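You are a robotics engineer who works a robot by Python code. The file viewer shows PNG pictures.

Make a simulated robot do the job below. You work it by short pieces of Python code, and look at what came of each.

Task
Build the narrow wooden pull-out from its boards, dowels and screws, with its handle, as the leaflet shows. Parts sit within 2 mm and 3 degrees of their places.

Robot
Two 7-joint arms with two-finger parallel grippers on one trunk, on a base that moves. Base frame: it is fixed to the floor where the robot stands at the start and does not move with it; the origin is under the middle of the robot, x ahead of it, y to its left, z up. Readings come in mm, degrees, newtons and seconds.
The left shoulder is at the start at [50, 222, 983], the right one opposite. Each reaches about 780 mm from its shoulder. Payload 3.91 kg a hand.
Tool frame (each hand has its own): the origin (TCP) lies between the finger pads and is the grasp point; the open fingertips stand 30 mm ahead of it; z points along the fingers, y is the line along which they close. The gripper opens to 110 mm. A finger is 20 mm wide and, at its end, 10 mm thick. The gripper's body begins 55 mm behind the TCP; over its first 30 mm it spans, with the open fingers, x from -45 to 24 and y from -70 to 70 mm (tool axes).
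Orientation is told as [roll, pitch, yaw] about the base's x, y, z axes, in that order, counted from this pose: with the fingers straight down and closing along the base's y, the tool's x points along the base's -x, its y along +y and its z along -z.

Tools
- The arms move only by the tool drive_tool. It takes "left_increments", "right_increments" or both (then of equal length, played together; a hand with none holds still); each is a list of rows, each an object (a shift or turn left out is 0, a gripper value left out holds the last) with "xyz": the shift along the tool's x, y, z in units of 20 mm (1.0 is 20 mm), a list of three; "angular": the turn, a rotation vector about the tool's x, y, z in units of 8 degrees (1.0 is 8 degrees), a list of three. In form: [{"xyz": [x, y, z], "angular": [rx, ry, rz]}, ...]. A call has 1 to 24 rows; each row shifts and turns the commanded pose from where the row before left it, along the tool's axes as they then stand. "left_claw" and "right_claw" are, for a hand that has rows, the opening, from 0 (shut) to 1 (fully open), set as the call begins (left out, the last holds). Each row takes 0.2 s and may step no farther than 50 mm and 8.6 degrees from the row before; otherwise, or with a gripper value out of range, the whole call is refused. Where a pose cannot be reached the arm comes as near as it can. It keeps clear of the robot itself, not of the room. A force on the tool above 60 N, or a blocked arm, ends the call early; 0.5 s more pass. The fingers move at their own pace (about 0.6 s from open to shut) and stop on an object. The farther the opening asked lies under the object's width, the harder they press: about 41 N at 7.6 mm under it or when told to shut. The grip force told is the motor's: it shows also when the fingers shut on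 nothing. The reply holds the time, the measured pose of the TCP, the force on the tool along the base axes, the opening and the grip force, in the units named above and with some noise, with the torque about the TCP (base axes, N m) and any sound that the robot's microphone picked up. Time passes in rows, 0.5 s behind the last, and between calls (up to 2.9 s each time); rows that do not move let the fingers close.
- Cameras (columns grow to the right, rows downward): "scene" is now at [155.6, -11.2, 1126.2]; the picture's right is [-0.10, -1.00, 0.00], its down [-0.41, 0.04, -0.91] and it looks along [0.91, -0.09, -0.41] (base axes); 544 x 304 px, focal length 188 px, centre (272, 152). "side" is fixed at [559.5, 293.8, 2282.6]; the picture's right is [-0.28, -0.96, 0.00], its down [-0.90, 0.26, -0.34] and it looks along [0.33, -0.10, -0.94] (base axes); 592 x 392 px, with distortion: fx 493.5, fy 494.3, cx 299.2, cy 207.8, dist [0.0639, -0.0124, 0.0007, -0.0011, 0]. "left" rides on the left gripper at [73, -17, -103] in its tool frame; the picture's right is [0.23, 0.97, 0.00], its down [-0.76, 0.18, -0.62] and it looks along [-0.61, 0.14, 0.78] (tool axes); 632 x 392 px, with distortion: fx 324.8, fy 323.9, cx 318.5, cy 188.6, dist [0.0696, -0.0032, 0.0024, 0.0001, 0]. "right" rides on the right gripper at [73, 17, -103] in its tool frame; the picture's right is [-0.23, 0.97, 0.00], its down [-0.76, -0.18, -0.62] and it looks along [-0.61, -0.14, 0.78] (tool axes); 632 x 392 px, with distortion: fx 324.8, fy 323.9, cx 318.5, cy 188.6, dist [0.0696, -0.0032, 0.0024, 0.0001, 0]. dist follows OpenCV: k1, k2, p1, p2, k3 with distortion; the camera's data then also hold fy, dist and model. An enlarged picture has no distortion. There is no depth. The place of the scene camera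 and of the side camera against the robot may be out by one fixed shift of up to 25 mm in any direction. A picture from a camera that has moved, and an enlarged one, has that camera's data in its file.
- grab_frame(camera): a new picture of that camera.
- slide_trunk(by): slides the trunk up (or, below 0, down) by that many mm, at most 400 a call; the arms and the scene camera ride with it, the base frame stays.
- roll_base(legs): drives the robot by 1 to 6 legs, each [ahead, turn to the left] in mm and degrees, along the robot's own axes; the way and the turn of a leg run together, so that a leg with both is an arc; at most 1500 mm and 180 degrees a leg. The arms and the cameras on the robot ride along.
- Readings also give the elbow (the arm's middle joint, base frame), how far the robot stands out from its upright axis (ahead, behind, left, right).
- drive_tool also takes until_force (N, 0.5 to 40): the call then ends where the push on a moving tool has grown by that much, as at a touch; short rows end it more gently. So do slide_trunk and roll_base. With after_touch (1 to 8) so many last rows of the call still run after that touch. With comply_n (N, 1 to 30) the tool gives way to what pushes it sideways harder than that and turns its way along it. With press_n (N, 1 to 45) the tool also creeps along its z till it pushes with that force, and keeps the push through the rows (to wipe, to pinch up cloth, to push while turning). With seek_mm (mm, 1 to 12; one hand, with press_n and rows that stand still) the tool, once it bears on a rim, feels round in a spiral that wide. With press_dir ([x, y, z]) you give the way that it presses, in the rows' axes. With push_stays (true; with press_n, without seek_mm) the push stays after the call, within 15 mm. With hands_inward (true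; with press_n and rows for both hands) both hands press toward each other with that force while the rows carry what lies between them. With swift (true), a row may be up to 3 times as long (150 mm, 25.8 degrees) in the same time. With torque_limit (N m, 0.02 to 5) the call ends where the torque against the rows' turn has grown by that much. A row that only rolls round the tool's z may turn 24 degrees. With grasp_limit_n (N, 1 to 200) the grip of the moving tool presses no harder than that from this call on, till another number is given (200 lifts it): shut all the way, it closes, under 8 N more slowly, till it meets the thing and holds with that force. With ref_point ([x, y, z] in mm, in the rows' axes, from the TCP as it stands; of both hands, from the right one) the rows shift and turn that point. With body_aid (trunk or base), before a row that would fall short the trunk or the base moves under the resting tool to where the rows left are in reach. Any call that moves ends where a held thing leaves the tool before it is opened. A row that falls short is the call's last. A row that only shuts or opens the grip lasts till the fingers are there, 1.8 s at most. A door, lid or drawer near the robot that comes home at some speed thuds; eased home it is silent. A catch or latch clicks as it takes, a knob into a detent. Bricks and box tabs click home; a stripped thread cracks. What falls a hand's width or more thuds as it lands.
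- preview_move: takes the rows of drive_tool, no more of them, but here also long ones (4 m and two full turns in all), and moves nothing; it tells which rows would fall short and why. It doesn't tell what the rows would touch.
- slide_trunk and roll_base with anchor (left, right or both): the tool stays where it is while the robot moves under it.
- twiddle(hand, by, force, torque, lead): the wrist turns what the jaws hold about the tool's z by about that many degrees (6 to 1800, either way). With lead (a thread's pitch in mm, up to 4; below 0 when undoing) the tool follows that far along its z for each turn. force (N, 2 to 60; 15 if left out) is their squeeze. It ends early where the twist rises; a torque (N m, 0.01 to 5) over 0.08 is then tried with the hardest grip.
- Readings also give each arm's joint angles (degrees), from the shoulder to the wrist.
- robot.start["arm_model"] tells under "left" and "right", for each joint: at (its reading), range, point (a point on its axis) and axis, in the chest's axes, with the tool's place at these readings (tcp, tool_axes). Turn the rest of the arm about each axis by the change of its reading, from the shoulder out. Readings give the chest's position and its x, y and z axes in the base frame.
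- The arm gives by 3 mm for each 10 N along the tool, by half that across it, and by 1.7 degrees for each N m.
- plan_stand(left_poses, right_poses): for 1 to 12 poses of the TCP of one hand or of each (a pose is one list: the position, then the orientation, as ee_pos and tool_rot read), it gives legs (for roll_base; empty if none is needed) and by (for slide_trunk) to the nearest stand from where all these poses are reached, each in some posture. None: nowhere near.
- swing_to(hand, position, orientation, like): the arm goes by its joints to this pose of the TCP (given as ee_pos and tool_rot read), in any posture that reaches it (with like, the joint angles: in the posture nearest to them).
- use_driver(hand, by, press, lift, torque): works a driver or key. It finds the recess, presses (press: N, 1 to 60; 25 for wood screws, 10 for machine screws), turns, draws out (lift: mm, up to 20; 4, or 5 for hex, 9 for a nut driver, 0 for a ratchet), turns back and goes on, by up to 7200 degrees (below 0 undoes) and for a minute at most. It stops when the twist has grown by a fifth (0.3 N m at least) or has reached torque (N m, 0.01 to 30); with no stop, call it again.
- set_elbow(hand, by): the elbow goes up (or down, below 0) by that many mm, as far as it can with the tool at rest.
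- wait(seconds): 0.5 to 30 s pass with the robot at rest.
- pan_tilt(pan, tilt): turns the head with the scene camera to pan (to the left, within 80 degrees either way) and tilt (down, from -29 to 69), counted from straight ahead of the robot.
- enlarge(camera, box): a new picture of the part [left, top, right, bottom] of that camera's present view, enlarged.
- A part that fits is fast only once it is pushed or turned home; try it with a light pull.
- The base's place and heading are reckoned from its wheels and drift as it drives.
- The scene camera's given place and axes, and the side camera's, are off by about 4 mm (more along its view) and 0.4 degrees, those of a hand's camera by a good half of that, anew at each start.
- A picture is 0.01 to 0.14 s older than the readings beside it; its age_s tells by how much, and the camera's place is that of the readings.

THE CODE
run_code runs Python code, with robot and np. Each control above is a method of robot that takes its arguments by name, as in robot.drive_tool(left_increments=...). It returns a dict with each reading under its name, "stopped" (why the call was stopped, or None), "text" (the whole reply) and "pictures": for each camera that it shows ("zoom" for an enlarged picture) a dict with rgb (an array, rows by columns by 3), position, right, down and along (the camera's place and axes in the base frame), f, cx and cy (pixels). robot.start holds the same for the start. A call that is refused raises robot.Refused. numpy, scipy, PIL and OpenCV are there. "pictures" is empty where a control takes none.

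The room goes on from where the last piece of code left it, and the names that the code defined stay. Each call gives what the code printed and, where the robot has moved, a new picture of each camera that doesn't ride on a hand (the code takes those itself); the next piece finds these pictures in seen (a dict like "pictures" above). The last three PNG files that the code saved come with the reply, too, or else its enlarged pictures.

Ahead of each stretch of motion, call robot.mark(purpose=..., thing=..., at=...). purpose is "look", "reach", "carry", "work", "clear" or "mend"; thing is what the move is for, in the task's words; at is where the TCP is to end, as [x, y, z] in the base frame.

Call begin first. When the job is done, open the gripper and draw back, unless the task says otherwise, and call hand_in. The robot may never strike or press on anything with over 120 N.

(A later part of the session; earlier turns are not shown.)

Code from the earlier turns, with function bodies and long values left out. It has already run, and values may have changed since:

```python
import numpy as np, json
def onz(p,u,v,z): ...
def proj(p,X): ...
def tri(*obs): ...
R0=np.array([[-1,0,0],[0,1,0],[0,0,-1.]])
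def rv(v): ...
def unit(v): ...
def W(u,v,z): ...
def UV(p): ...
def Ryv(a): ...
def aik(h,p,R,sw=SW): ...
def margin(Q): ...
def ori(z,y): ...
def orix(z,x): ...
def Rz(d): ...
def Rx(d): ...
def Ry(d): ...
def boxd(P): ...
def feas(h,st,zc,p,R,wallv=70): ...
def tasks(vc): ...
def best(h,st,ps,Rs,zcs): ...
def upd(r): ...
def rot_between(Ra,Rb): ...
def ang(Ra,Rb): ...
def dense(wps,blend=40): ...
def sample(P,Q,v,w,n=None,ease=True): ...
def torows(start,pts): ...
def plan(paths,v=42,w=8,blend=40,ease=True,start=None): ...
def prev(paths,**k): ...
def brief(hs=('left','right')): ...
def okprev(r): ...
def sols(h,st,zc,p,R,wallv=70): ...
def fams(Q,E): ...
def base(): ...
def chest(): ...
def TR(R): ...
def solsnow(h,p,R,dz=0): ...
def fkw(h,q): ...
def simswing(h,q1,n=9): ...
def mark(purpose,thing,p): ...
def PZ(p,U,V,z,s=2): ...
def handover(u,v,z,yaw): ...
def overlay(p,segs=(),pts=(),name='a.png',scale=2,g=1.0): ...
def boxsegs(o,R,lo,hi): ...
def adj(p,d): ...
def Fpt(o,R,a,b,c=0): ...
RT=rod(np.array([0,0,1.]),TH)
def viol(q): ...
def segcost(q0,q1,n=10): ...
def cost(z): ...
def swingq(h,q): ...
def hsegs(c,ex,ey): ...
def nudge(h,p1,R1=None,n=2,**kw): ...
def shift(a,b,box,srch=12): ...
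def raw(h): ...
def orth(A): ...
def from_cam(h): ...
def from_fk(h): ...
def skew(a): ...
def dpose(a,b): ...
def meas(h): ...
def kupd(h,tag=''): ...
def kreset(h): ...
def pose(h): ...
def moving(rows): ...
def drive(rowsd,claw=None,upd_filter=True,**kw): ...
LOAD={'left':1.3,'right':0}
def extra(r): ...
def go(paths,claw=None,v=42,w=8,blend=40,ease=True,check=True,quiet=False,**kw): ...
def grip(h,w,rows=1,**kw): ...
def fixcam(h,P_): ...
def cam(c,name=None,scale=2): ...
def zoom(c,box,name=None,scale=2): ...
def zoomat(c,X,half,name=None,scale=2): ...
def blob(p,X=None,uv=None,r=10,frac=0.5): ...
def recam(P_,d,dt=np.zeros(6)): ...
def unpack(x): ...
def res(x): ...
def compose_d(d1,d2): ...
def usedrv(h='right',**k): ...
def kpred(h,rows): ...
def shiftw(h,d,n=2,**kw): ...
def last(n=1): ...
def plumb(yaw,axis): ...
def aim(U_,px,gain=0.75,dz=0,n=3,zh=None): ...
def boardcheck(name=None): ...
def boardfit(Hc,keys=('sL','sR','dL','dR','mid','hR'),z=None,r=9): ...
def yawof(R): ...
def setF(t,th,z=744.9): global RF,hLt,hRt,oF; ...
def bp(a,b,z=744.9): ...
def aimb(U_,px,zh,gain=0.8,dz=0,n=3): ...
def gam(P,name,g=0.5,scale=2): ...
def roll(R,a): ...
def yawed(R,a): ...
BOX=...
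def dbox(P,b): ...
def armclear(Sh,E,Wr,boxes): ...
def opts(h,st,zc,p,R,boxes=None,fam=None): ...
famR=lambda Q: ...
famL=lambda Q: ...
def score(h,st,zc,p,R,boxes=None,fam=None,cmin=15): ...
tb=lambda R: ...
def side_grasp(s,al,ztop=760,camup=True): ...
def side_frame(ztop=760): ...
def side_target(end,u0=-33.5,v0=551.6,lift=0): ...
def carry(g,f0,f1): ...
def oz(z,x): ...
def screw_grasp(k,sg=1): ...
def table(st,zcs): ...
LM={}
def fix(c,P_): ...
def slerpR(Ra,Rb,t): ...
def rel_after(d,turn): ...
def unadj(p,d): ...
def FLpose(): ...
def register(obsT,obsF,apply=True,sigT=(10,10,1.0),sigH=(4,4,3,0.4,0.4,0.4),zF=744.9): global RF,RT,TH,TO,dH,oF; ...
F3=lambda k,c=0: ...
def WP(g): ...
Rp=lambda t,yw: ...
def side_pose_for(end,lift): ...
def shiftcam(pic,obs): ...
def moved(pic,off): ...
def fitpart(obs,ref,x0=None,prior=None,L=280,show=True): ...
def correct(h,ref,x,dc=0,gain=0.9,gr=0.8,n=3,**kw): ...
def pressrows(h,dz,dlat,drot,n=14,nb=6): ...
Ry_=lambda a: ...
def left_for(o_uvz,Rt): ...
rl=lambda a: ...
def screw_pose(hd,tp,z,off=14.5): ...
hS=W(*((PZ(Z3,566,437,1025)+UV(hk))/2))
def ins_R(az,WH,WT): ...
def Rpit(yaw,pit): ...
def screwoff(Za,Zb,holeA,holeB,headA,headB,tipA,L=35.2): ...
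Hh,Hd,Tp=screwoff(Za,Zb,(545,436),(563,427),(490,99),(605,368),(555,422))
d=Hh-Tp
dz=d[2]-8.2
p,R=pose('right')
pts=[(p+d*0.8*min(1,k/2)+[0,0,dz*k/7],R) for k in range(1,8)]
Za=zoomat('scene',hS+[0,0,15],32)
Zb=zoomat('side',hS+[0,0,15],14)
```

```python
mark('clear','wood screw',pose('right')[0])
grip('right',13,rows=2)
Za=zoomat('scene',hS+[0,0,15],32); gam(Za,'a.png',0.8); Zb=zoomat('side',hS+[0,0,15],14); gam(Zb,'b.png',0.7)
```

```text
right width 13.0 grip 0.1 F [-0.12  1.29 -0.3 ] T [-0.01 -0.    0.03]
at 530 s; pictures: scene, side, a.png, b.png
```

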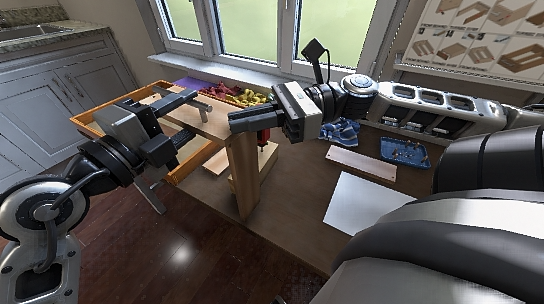

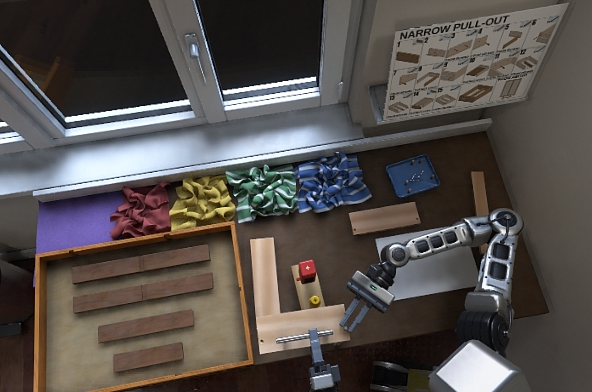

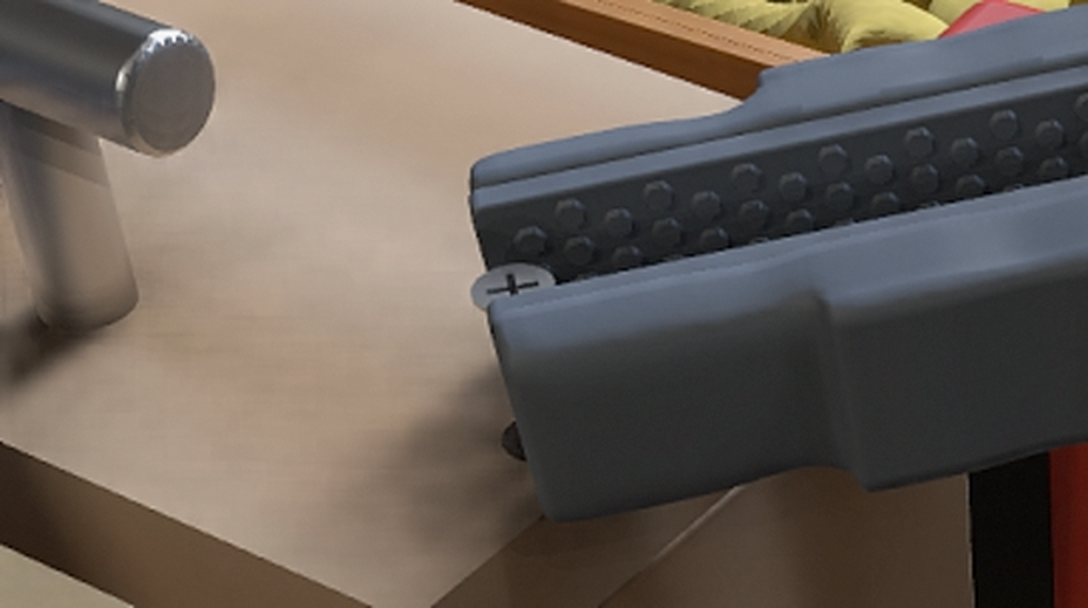

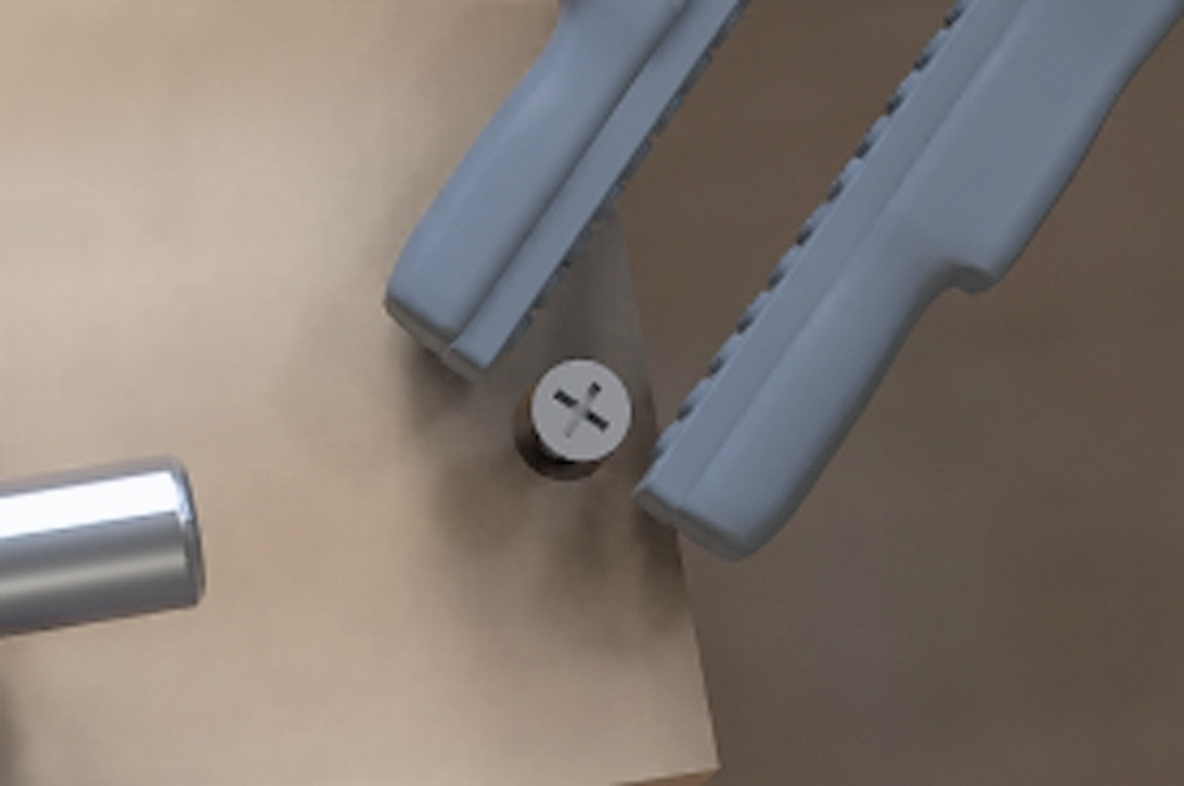

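```python
Hh,Hd,_=screwoff(Za,Zb,(545,436),(563,427),(513,288),(581,410),None)
p,R=pose('right')
Zd=zoomat('side',W(197,705,900),25); gam(Zd,'a.png',0.9); Ze=zoomat('scene',W(197,705,880),40); gam(Ze,'b.png',0.9)
Rd90=TR(Rz(90)@R0)
path=[(p-R[:,2]*40+[0,0,4],R),(W(135,545,1040),Rpit(-35,45)),(W(190,560,1030),Rpit(10,5)),(W(198,680,1015),Rpit(80,0)),(W(198,704,1000),Rd90)]
print(prev({'right':path+[(W(198,704,908),Rd90)]},v=36,w=7.5,blend=25)['text'][:400])
```

```text
hole [  27.51  643.23 1025.07] [0.34, 0.34] head-hole [-0.45  0.22 17.31] [0.3, 0.3] tip-hole None
every row is in reach
at 533 s; pictures: scene, side, a.png, b.png
```

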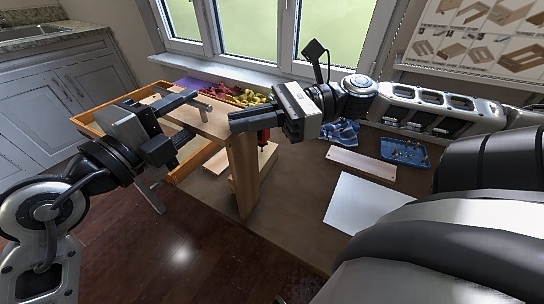

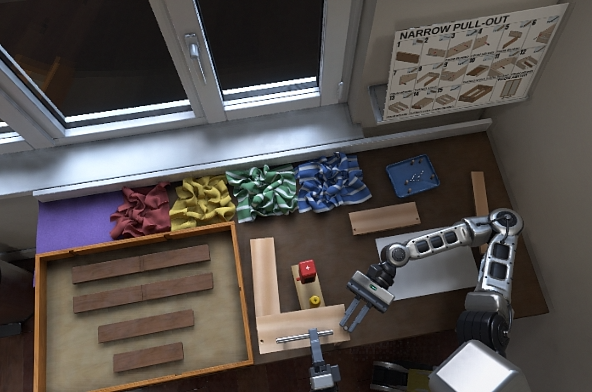

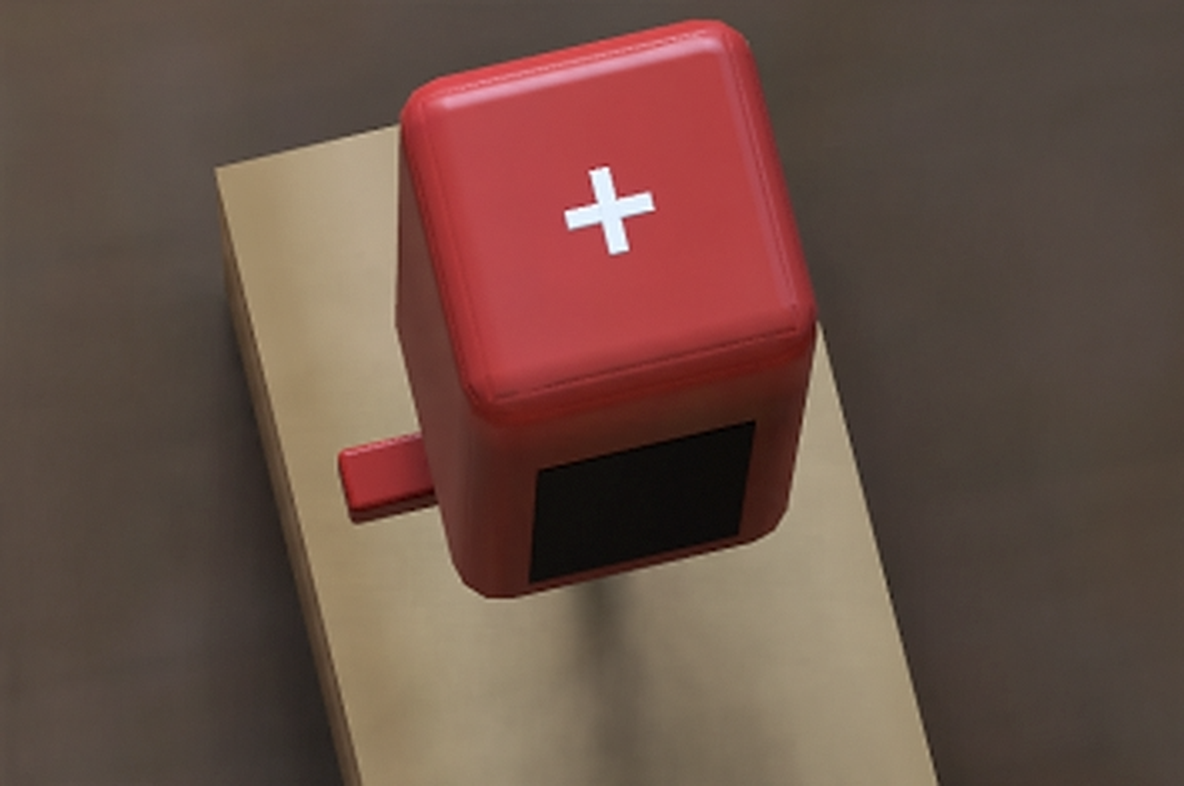

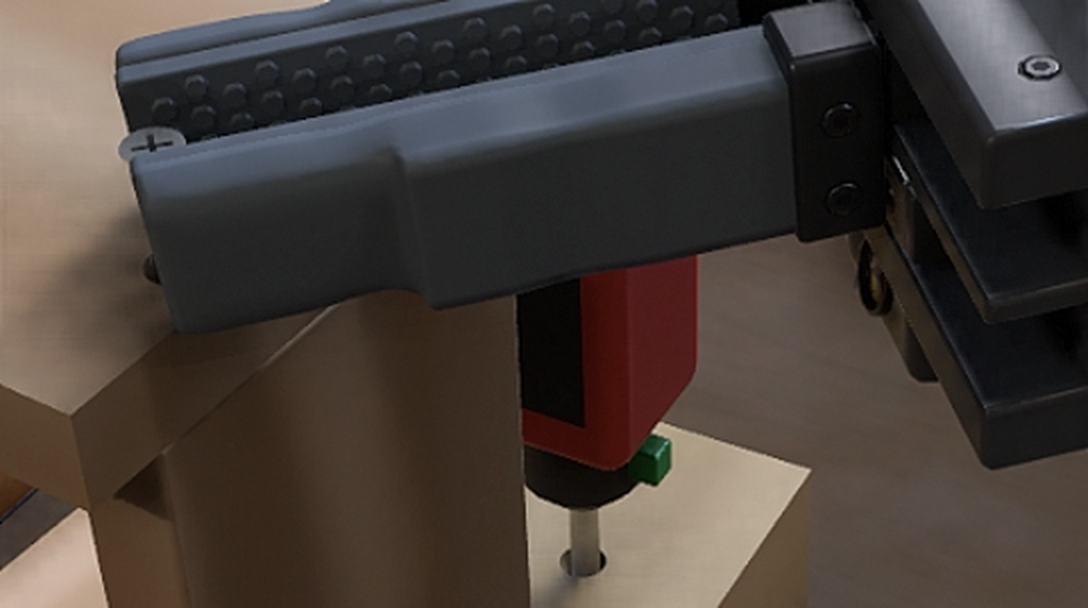

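```python
top=onz(Zd,609/2,210/2,954.9); print(UV(top),'hole',PZ(Ze,583,562,800))
mark('reach','electric driver',W(198,704,908))
path[-1]=(np.r_[top[:2],1000],Rd90)
go({'right':path},claw={'right':64},v=36,w=7.5,blend=25)
U1=zoomat('right',top,150,'a.png'); print(proj(U1,top)*2)
```

```text
[206.25 702.5  954.9 ] hole [203.86 703.14 800.  ]
right: uvz [206.08 702.02 998.92] z_ax [-0.   -0.01 -1.  ] x_ax [-0.   -1.    0.01] F [ 0.68  0.26 -0.4 ] T [-0.03  0.02  0.01] w 63.5 g 0.1
    q [109.1, 59.0, -103.1, 92.4, 100.1, -93.3, 11.9] elbow [ 244.9   415.88 1172.9 ]
[631.37 385.4 ]
at 540 s; pictures: scene, side, a.png
```

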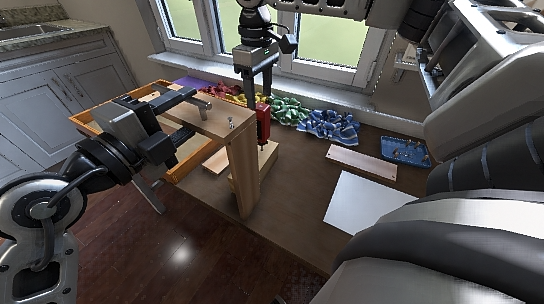

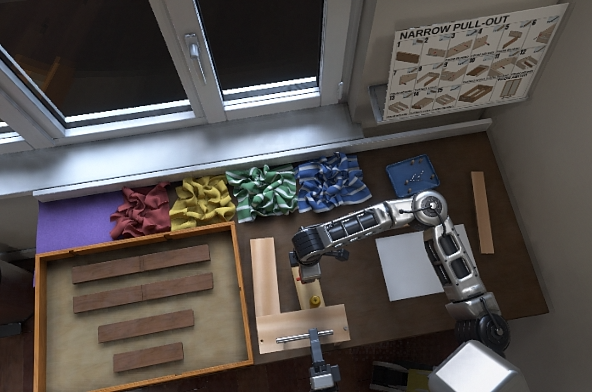

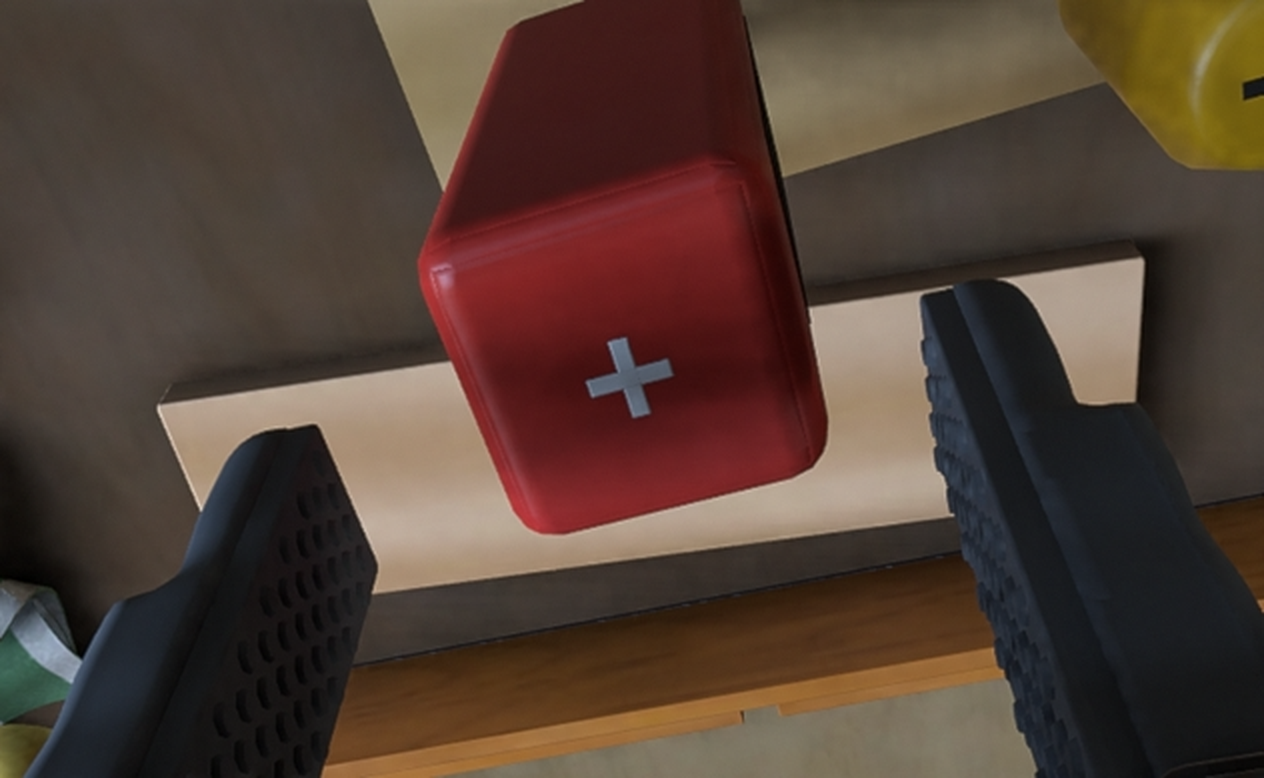

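```python
Zb_=zoomat('side',W(150,705,800),55); gam(Zb_,'a.png',0.9)
for k in ('blkFL','blkFR','blkNR','blkNL','yellow'): print(k,proj(Zb_,W(*LM[k]))*2)
Zc_=zoomat('scene',W(100,690,780),50); gam(Zc_,'b.png',0.8)
for k in ('blkFL','blkFR','blkNR','blkNL','yellow'): print(k,proj(Zc_,W(*LM[k]))*2)
```

```text
blkFL [406.23  61.96]
blkFR [652.37  18.96]
blkNR [780.19 704.98]
blkNL [523.49 749.68]
yellow [639.58 465.5 ]
blkFL [ 679.83 -131.82]
blkFR [879.22 -59.44]
blkNR [508.9  401.75]
blkNL [282.44 289.41]
yellow [ 462.53 -162.08]
at 542 s; pictures: a.png, b.png
```

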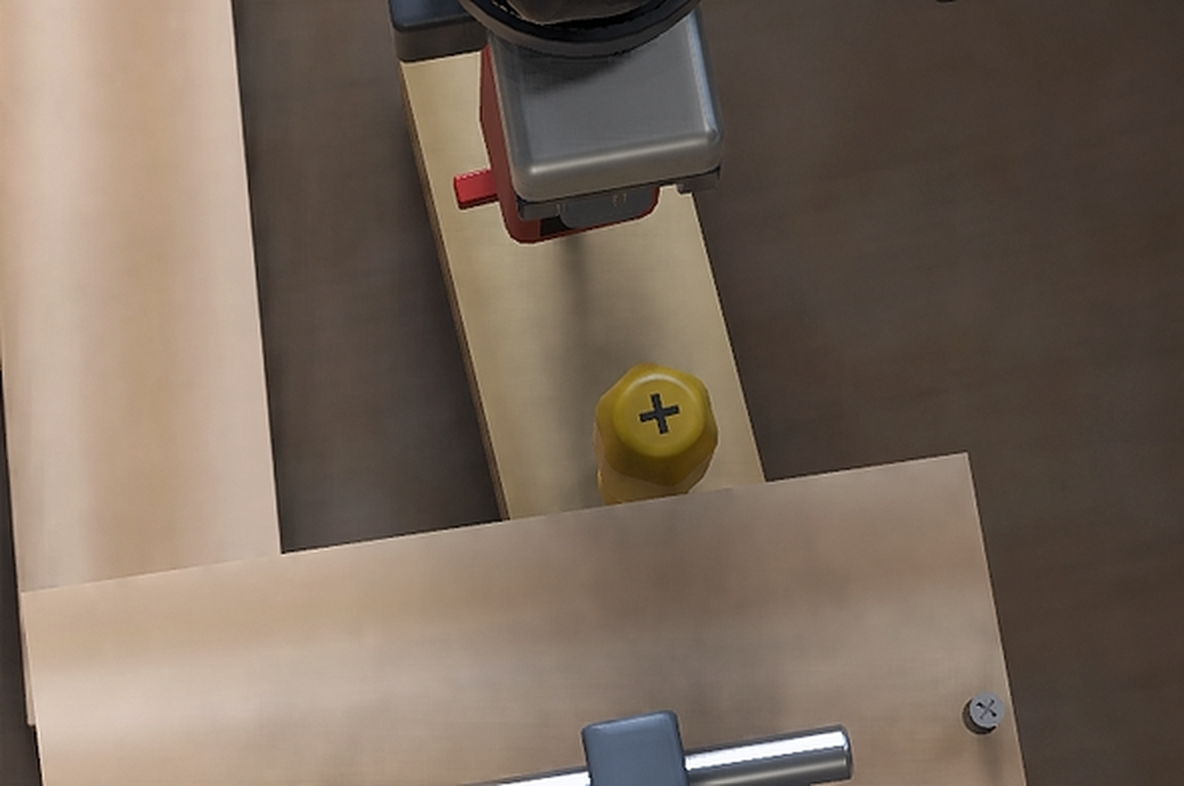

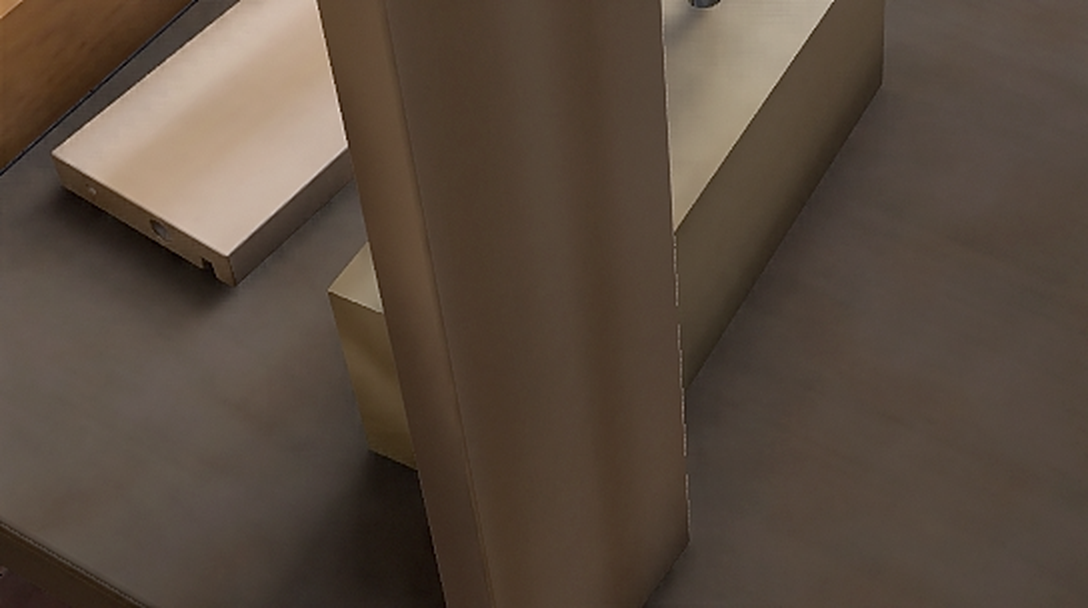

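```python
FL=PZ(Zd,215,168,800); NL=PZ(Zc_,329,292,800); yl=PZ(Zb_,659,413,924.9); print(FL,NL,yl,np.degrees(np.arctan2(*(FL-NL)[[1,0]])),np.linalg.norm(FL-NL))
by=np.degrees(np.arctan2(*(FL-NL)[[1,0]])); e2=Rz(by)@[0,-70,0]
LM.update(blkFL=FL,blkNL=NL,blkFR=FL+e2,blkNR=NL+e2,yellow=yl)
BOX['block']=([64,659,730],[260,741,800]); BOX['yellow']=([yl[0]-17,yl[1]-17,800],[yl[0]+17,yl[1]+17,925]); BOX['red']=([183,679,800],[229,742,955])
c=PZ(U1,629,378,954.9); a=PZ(U1,586,389,954.9)-PZ(U1,672,368,954.9); b=PZ(U1,641,416,954.9)-PZ(U1,617,339,954.9); print(c,np.degrees(np.arctan2(a[1],a[0])),np.degrees(np.arctan2(b[1],b[0]))-90)
a=PZ(U1,553,533,951)-PZ(U1,800,474,951); print(np.degrees(np.arctan2(a[1],a[0])))
```

```text
[254.24 741.74 800.  ] [ 64.68 729.19 800.  ] [122.58 695.87 924.9 ] 3.7875665167165393 189.9698141737754
[206.3  701.51 954.9 ] 1.7792743373622562 2.1946258425710994
2.4902983236294336
at 542 s; pictures: none, as the robot has not moved
```

```python
Rg=TR(Rz(92.2)@Rx(0.5)@R0); pg=W(205.6,702.2,907.5)
go({'right':[(pg,Rg)]},v=22)
U1=cam('right','a.png')
grip('right',0,rows=3); brief(['right']); U2=cam('right','b.png'); DRV3=pose('right')
```

```text
right: uvz [204.88 701.6  905.22] z_ax [-0. -0. -1.] x_ax [ 0.04 -1.    0.  ] F [ 0.31 -0.07 -0.2 ] T [ 0.   -0.01  0.  ] w 63.5 g 0.1
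    q [98.2, 59.7, -106.3, 94.2, 93.8, -80.6, 10.4] elbow [ 244.52  418.95 1139.6 ]
right width 41.8 grip 41.4 F [ 0.14 -0.39  0.5 ] T [-0.02  0.02  0.03]
right: uvz [204.88 701.6  905.22] z_ax [-0. -0. -1.] x_ax [ 0.04 -1.    0.  ] F [ 0.14 -0.39  0.5 ] T [-0.02  0.02  0.03] w 41.8 g 41.4
    q [98.2, 59.9, -106.2, 94.2, 93.8, -80.6, 10.4] elbow [ 244.52  418.95 1139.6 ]
at 547 s; pictures: scene, side, a.png, b.png
```

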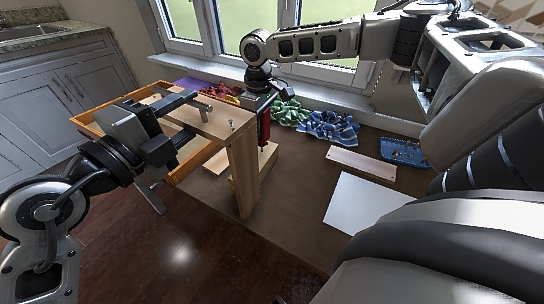

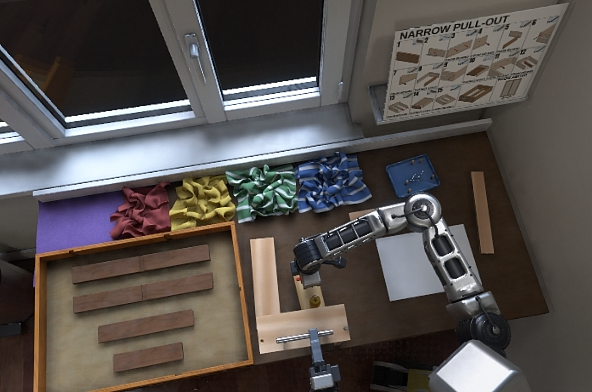

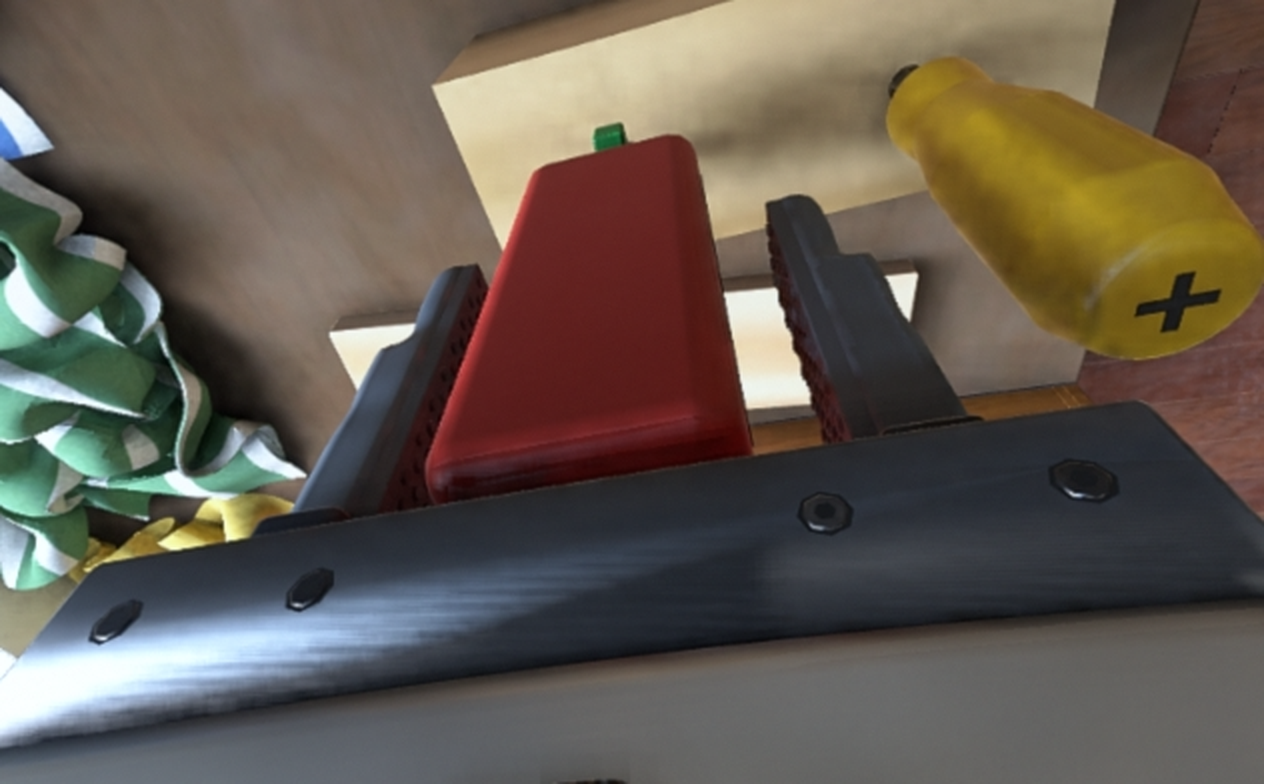

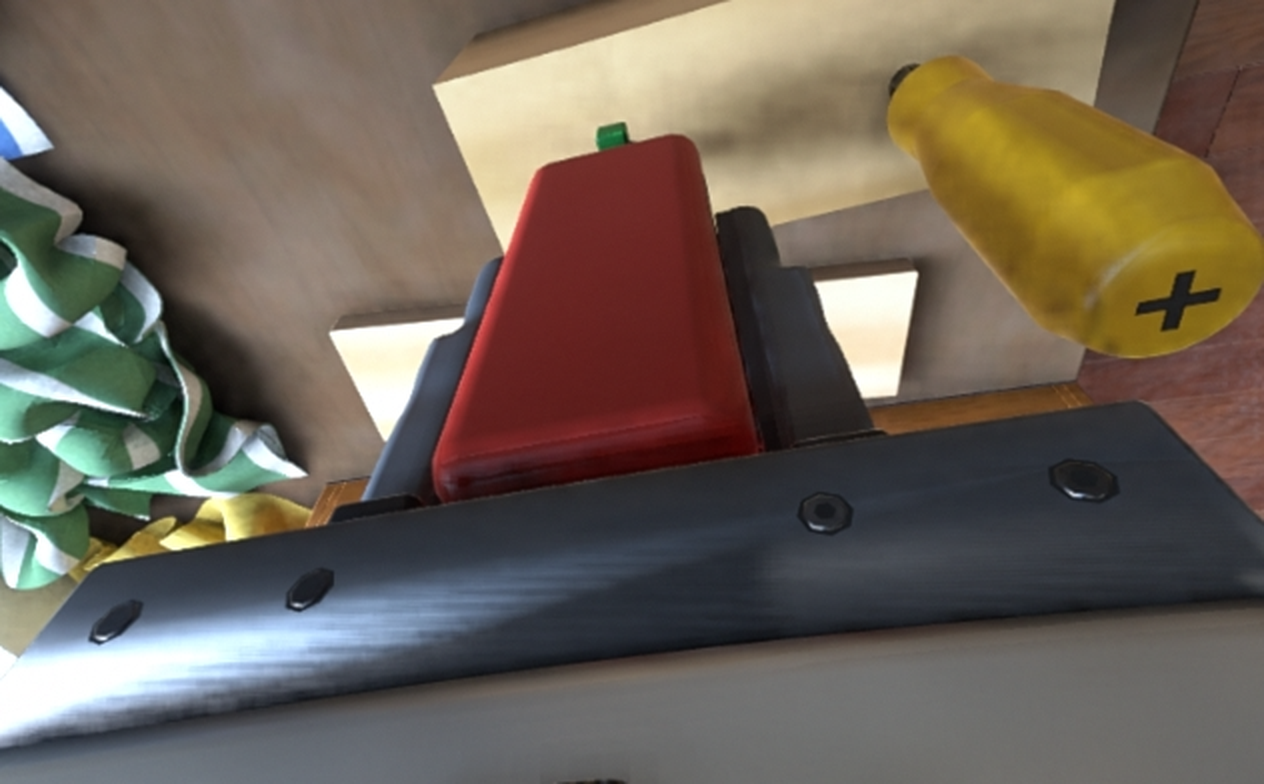

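```python
p,R=pose('right'); LOAD['right']=3.2
TIP=R.T@(W(204,703.6,735.7)-p); TIP[1]=0; DAX=unit(TIP-np.array([0,0,0.])+[0.6,0,0]); print(TIP,DAX)
for yw in (90,70,110):
    Rp=plumb(yw,DAX); tgt=Hd+[0,0,9]-Rp@TIP
    path=[(p+[0,0,90],R),(W(190,680,1190),R),(W(110,655,1235),Rp),(tgt+[0,0,10],Rp),(tgt,Rp)]
    print(yw,prev({'right':path+[(tgt-[0,0,40],Rp)]},v=36,blend=30)['text'][:300])
```

```text
[ -2.17   0.   169.52] [-0.01  0.    1.  ]
90 every row is in reach
70 every row is in reach
110 every row is in reach
at 550 s; pictures: scene, side
```

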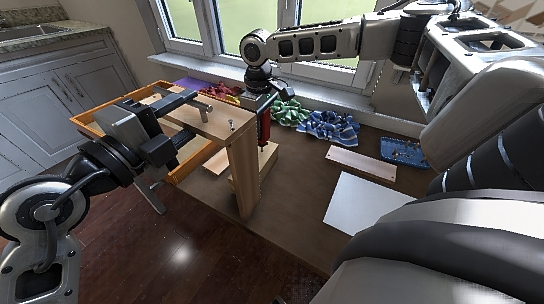

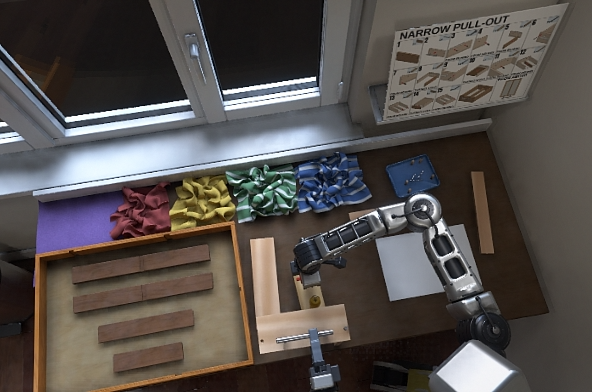

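```python
Rp=plumb(75,DAX); tgt=Hd+[0,0,9]-Rp@TIP; mark('carry','electric driver',tgt)
go({'right':[(p+[0,0,80],R)]},v=22,quiet=True)
path=[(W(190,680,1190),R),(W(110,655,1237),Rp),(tgt+[0,0,12],Rp),(tgt,Rp)]
go({'right':path},v=36,blend=30)
p,R=pose('right'); U1=zoomat('right',p+R@[0,0,178],55,'a.png'); T=p+R@TIP; print('tip',UV(T),'target px',proj(U1,[T[0],T[1],Hd[2]])*2)
Za=zoomat('scene',hS+[0,0,30],40); gam(Za,'b.png',0.8); Zc=zoomat('left',hS+[0,0,30],110,'c.png')
```

```text
right: uvz [  28.27  644.76 1222.38] z_ax [-0.01 -0.01 -1.  ] x_ax [-0.26 -0.96  0.01] F [-1.16 -0.51 -3.3 ] T [ 0.02 -0.02  0.01] w 41.8 g 40.4
    q [148.0, 40.5, -108.7, 96.6, 135.7, -106.1, 49.9] elbow [ 171.94  412.13 1318.9 ]
tip [  27.87  645.59 1052.85] target px [637.92 410.03]
at 555 s; pictures: scene, side, a.png, b.png, c.png
```

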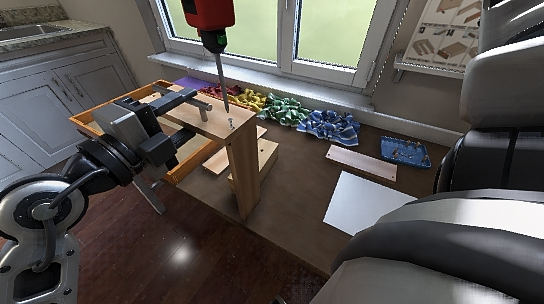

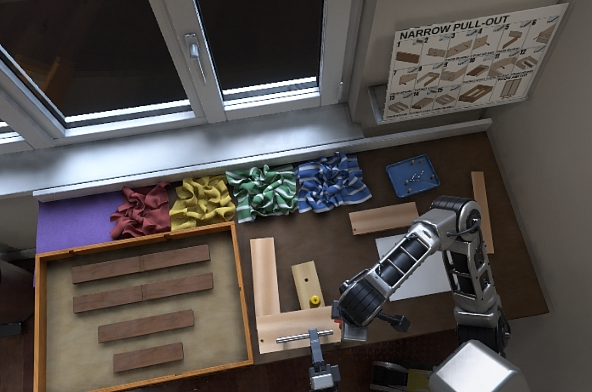

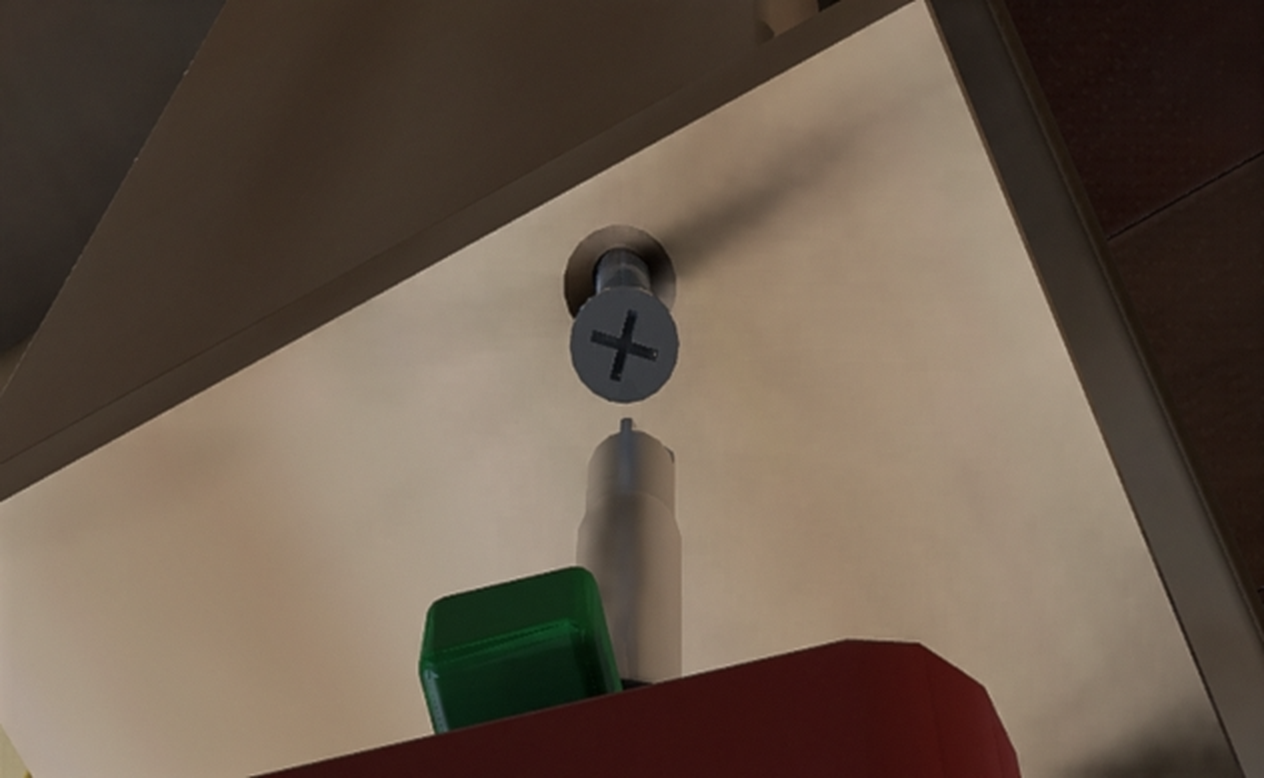

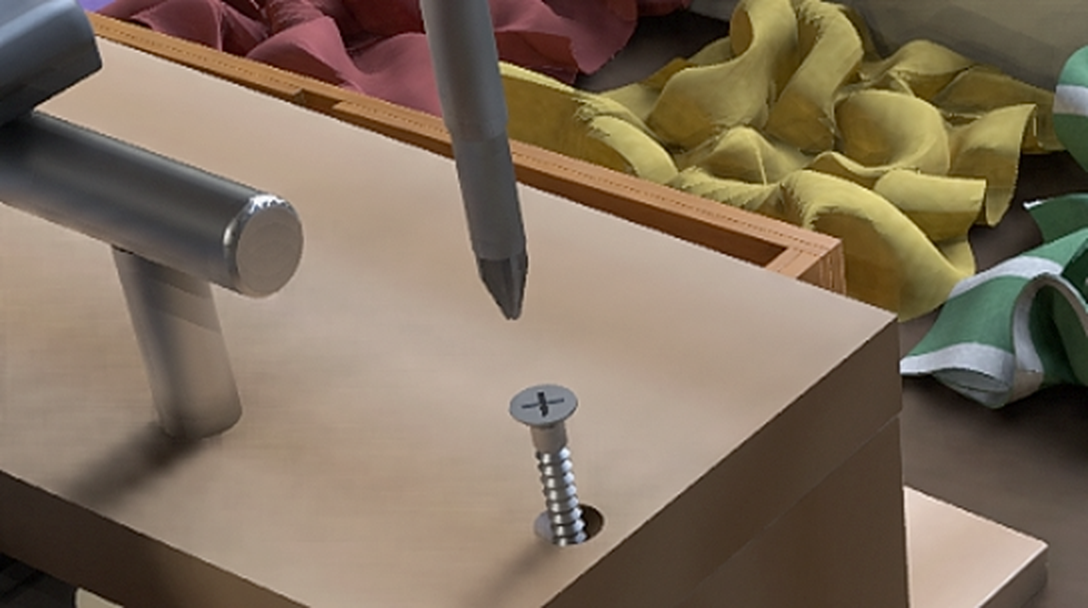

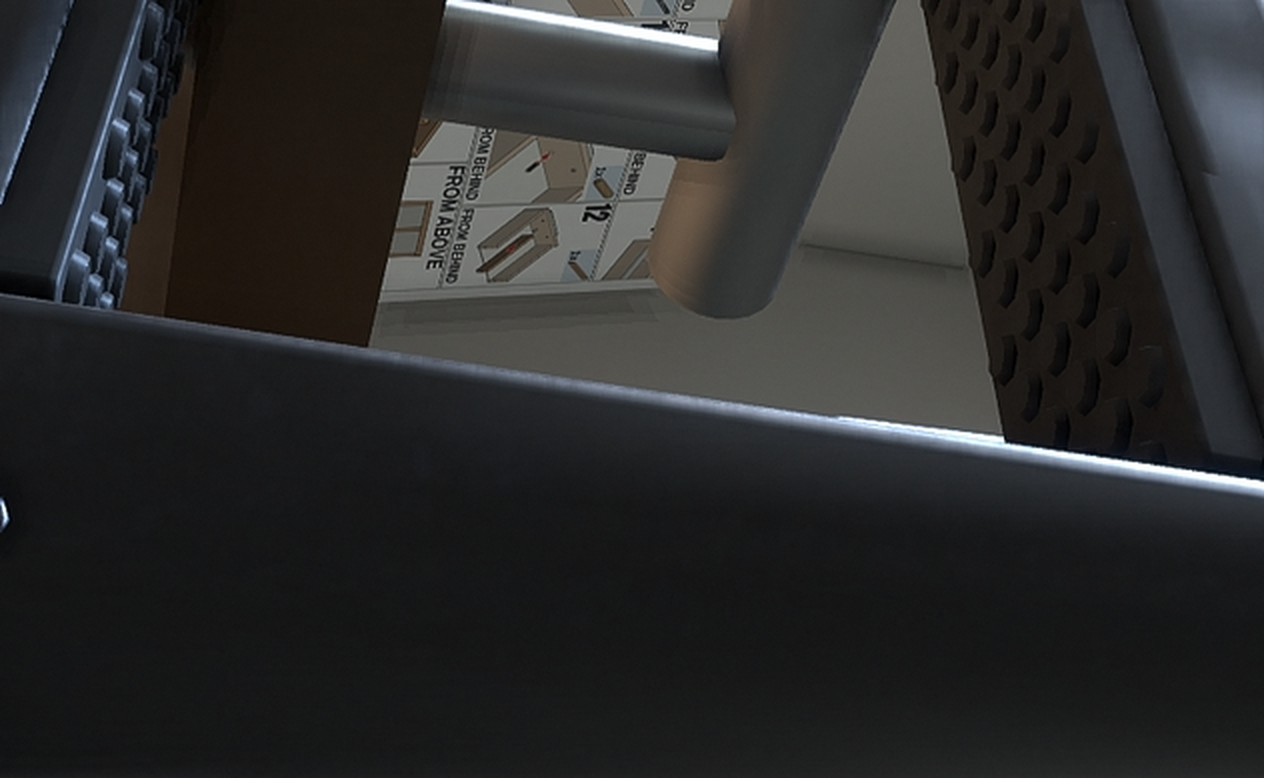

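```python
Hd2,e=tri((U1,625/2,345/2),(Za,543/2,404/2)); Tp,e2=tri((U1,627/2,446/2),(Za,513/2,320/2)); print(UV(Hd2),e,UV(Tp),e2,'head-tip',RT.T@(Hd2-Tp))
p,R=pose('right'); print('TIP now',R.T@(Tp-p), 'shoulder',R.T@(tri((U1,632/2,476/2),(Za,500/2,254/2))[0]-p))
```

```text
[  26.14  641.54 1043.3 ] [0.52, 0.52] [  28.02  645.53 1052.21] [0.56, 0.56] head-tip [-1.88 -3.98 -8.91]
TIP now [ -2.16  -0.17 170.17] shoulder [ -1.68   0.28 161.33]
at 555 s; pictures: none, as the robot has not moved
```

```python
TIP=np.array([-2.15,-0.15,170.0])
d=Hd2-Tp; d[2]=0; shiftw('right',d*0.92+[0,0,-3.5],3); brief(['right'])
p,R=pose('right'); U1=zoomat('right',p+R@[0,0,178],55,'a.png'); T=p+R@TIP; print('tip',UV(T),'target px',proj(U1,[T[0],T[1],Hd2[2]])*2)
Za=zoomat('scene',hS+[0,0,30],40); gam(Za,'b.png',0.8)
```

```text
right: uvz [  26.37  640.89 1219.13] z_ax [-0.01 -0.01 -1.  ] x_ax [-0.26 -0.96  0.01] F [-0.08 -0.21 -2.2 ] T [ 0.   -0.03  0.01] w 41.8 g 41.1
    q [148.2, 41.2, -108.5, 98.3, 135.9, -105.6, 50.8] elbow [ 175.5   411.64 1317.5 ]
tip [  26.    641.72 1049.12] target px [635.37 426.38]
at 559 s; pictures: scene, side, a.png, b.png
```

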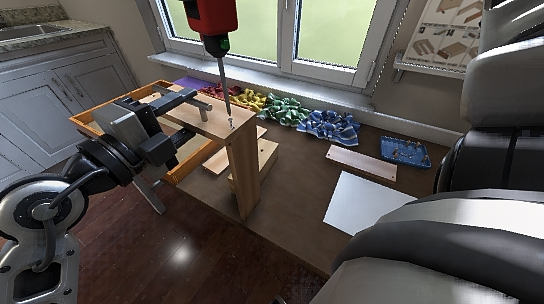

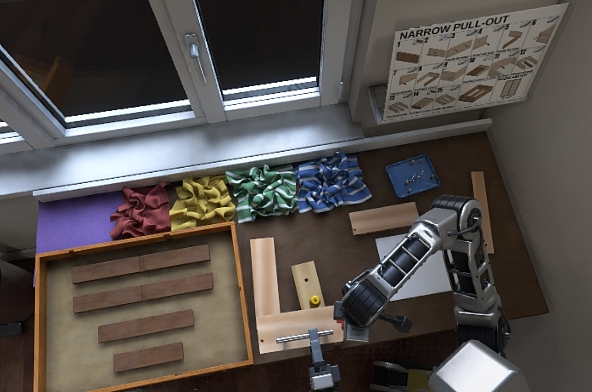

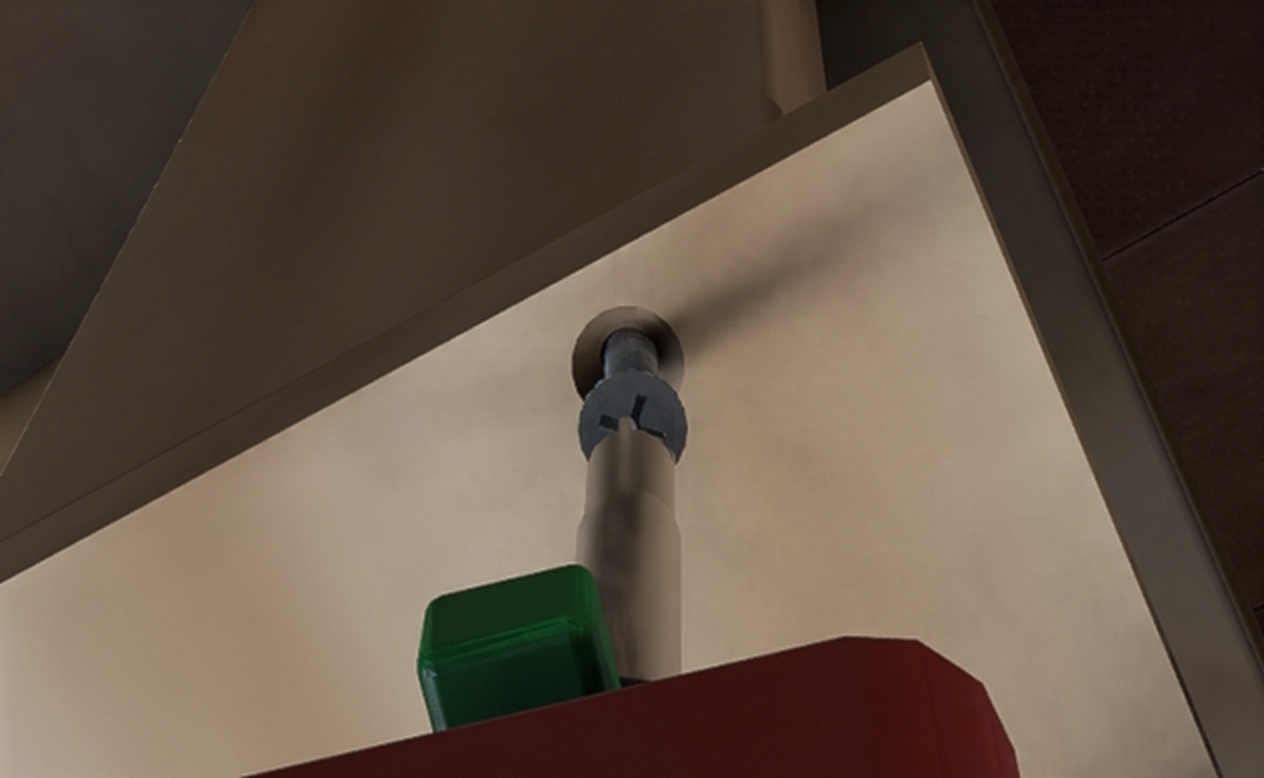

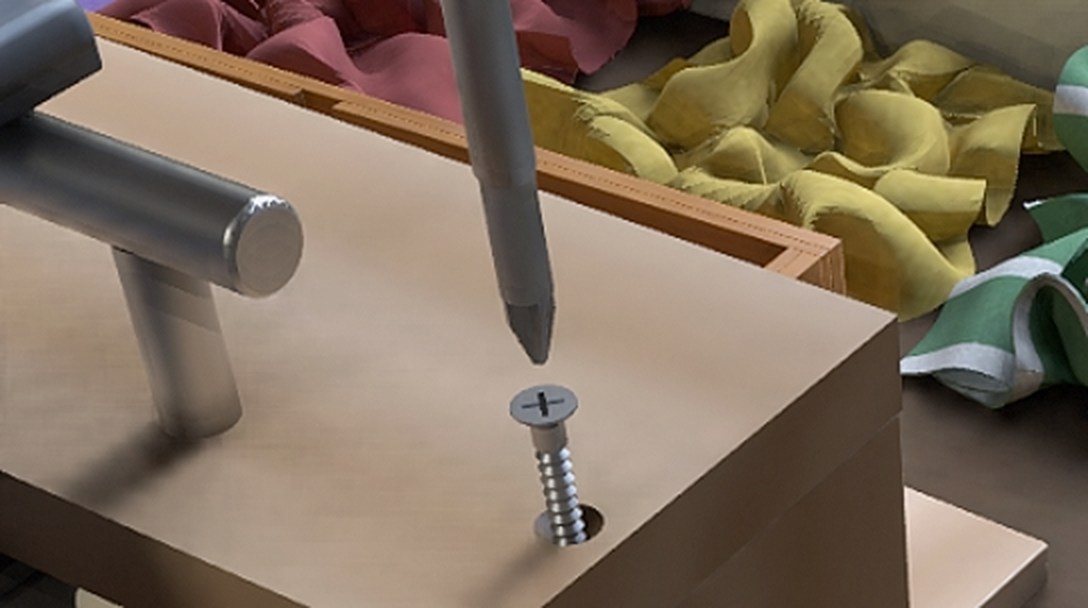

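```python
p,R=pose('right'); mark('work','wood screw',p+[0,0,-26])
r=usedrv(by=7200,press=28,lift=6)
p,R=pose('right'); print('tip',UV(p+R@TIP)); U1=zoomat('right',p+R@[0,0,178],55,'a.png')
Za=zoomat('scene',hS+[0,0,10],40); gam(Za,'b.png',0.8); brief()
```

```text
>> turned: 0.0
  >> stopped: the driver has come to a stand: the screw is home, or wants a harder push
stopped: the driver has come to a stand: the screw is home, or wants a harder push t 585.5
right: uvz [  24.71  641.57 1195.09] z_ax [-0.   -0.01 -1.  ] x_ax [-0.24 -0.97  0.01] F [ 0.25  0.52 -3.8 ] T [ 0.01  0.07 -0.01] w 41.8 g 40.4
    q [144.5, 42.9, -106.3, 102.6, 133.2, -103.6, 52.1] elbow [ 185.91  419.81 1305.6 ]
tip [  25.15  642.47 1025.08]
left: uvz [   8.03  721.6  1037.  ] z_ax [1.   0.   0.01] x_ax [-0.    1.    0.01] F [ 0.92  0.89 -2.8 ] T [0.08 0.06 0.04] w 50.4 g 40.9
    q [21.7, -4.6, -34.4, 113.3, -131.5, 49.3, 63.3] elbow [-379.95  613.91  854.2 ]
right: uvz [  24.71  641.57 1195.09] z_ax [-0.   -0.01 -1.  ] x_ax [-0.24 -0.97  0.01] F [ 0.25  0.52 -3.8 ] T [ 0.01  0.07 -0.01] w 41.8 g 40.4
    q [144.5, 42.9, -106.3, 102.6, 133.2, -103.6, 52.1] elbow [ 185.91  419.81 1305.6 ]
at 586 s; pictures: scene, side, a.png, b.png
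```

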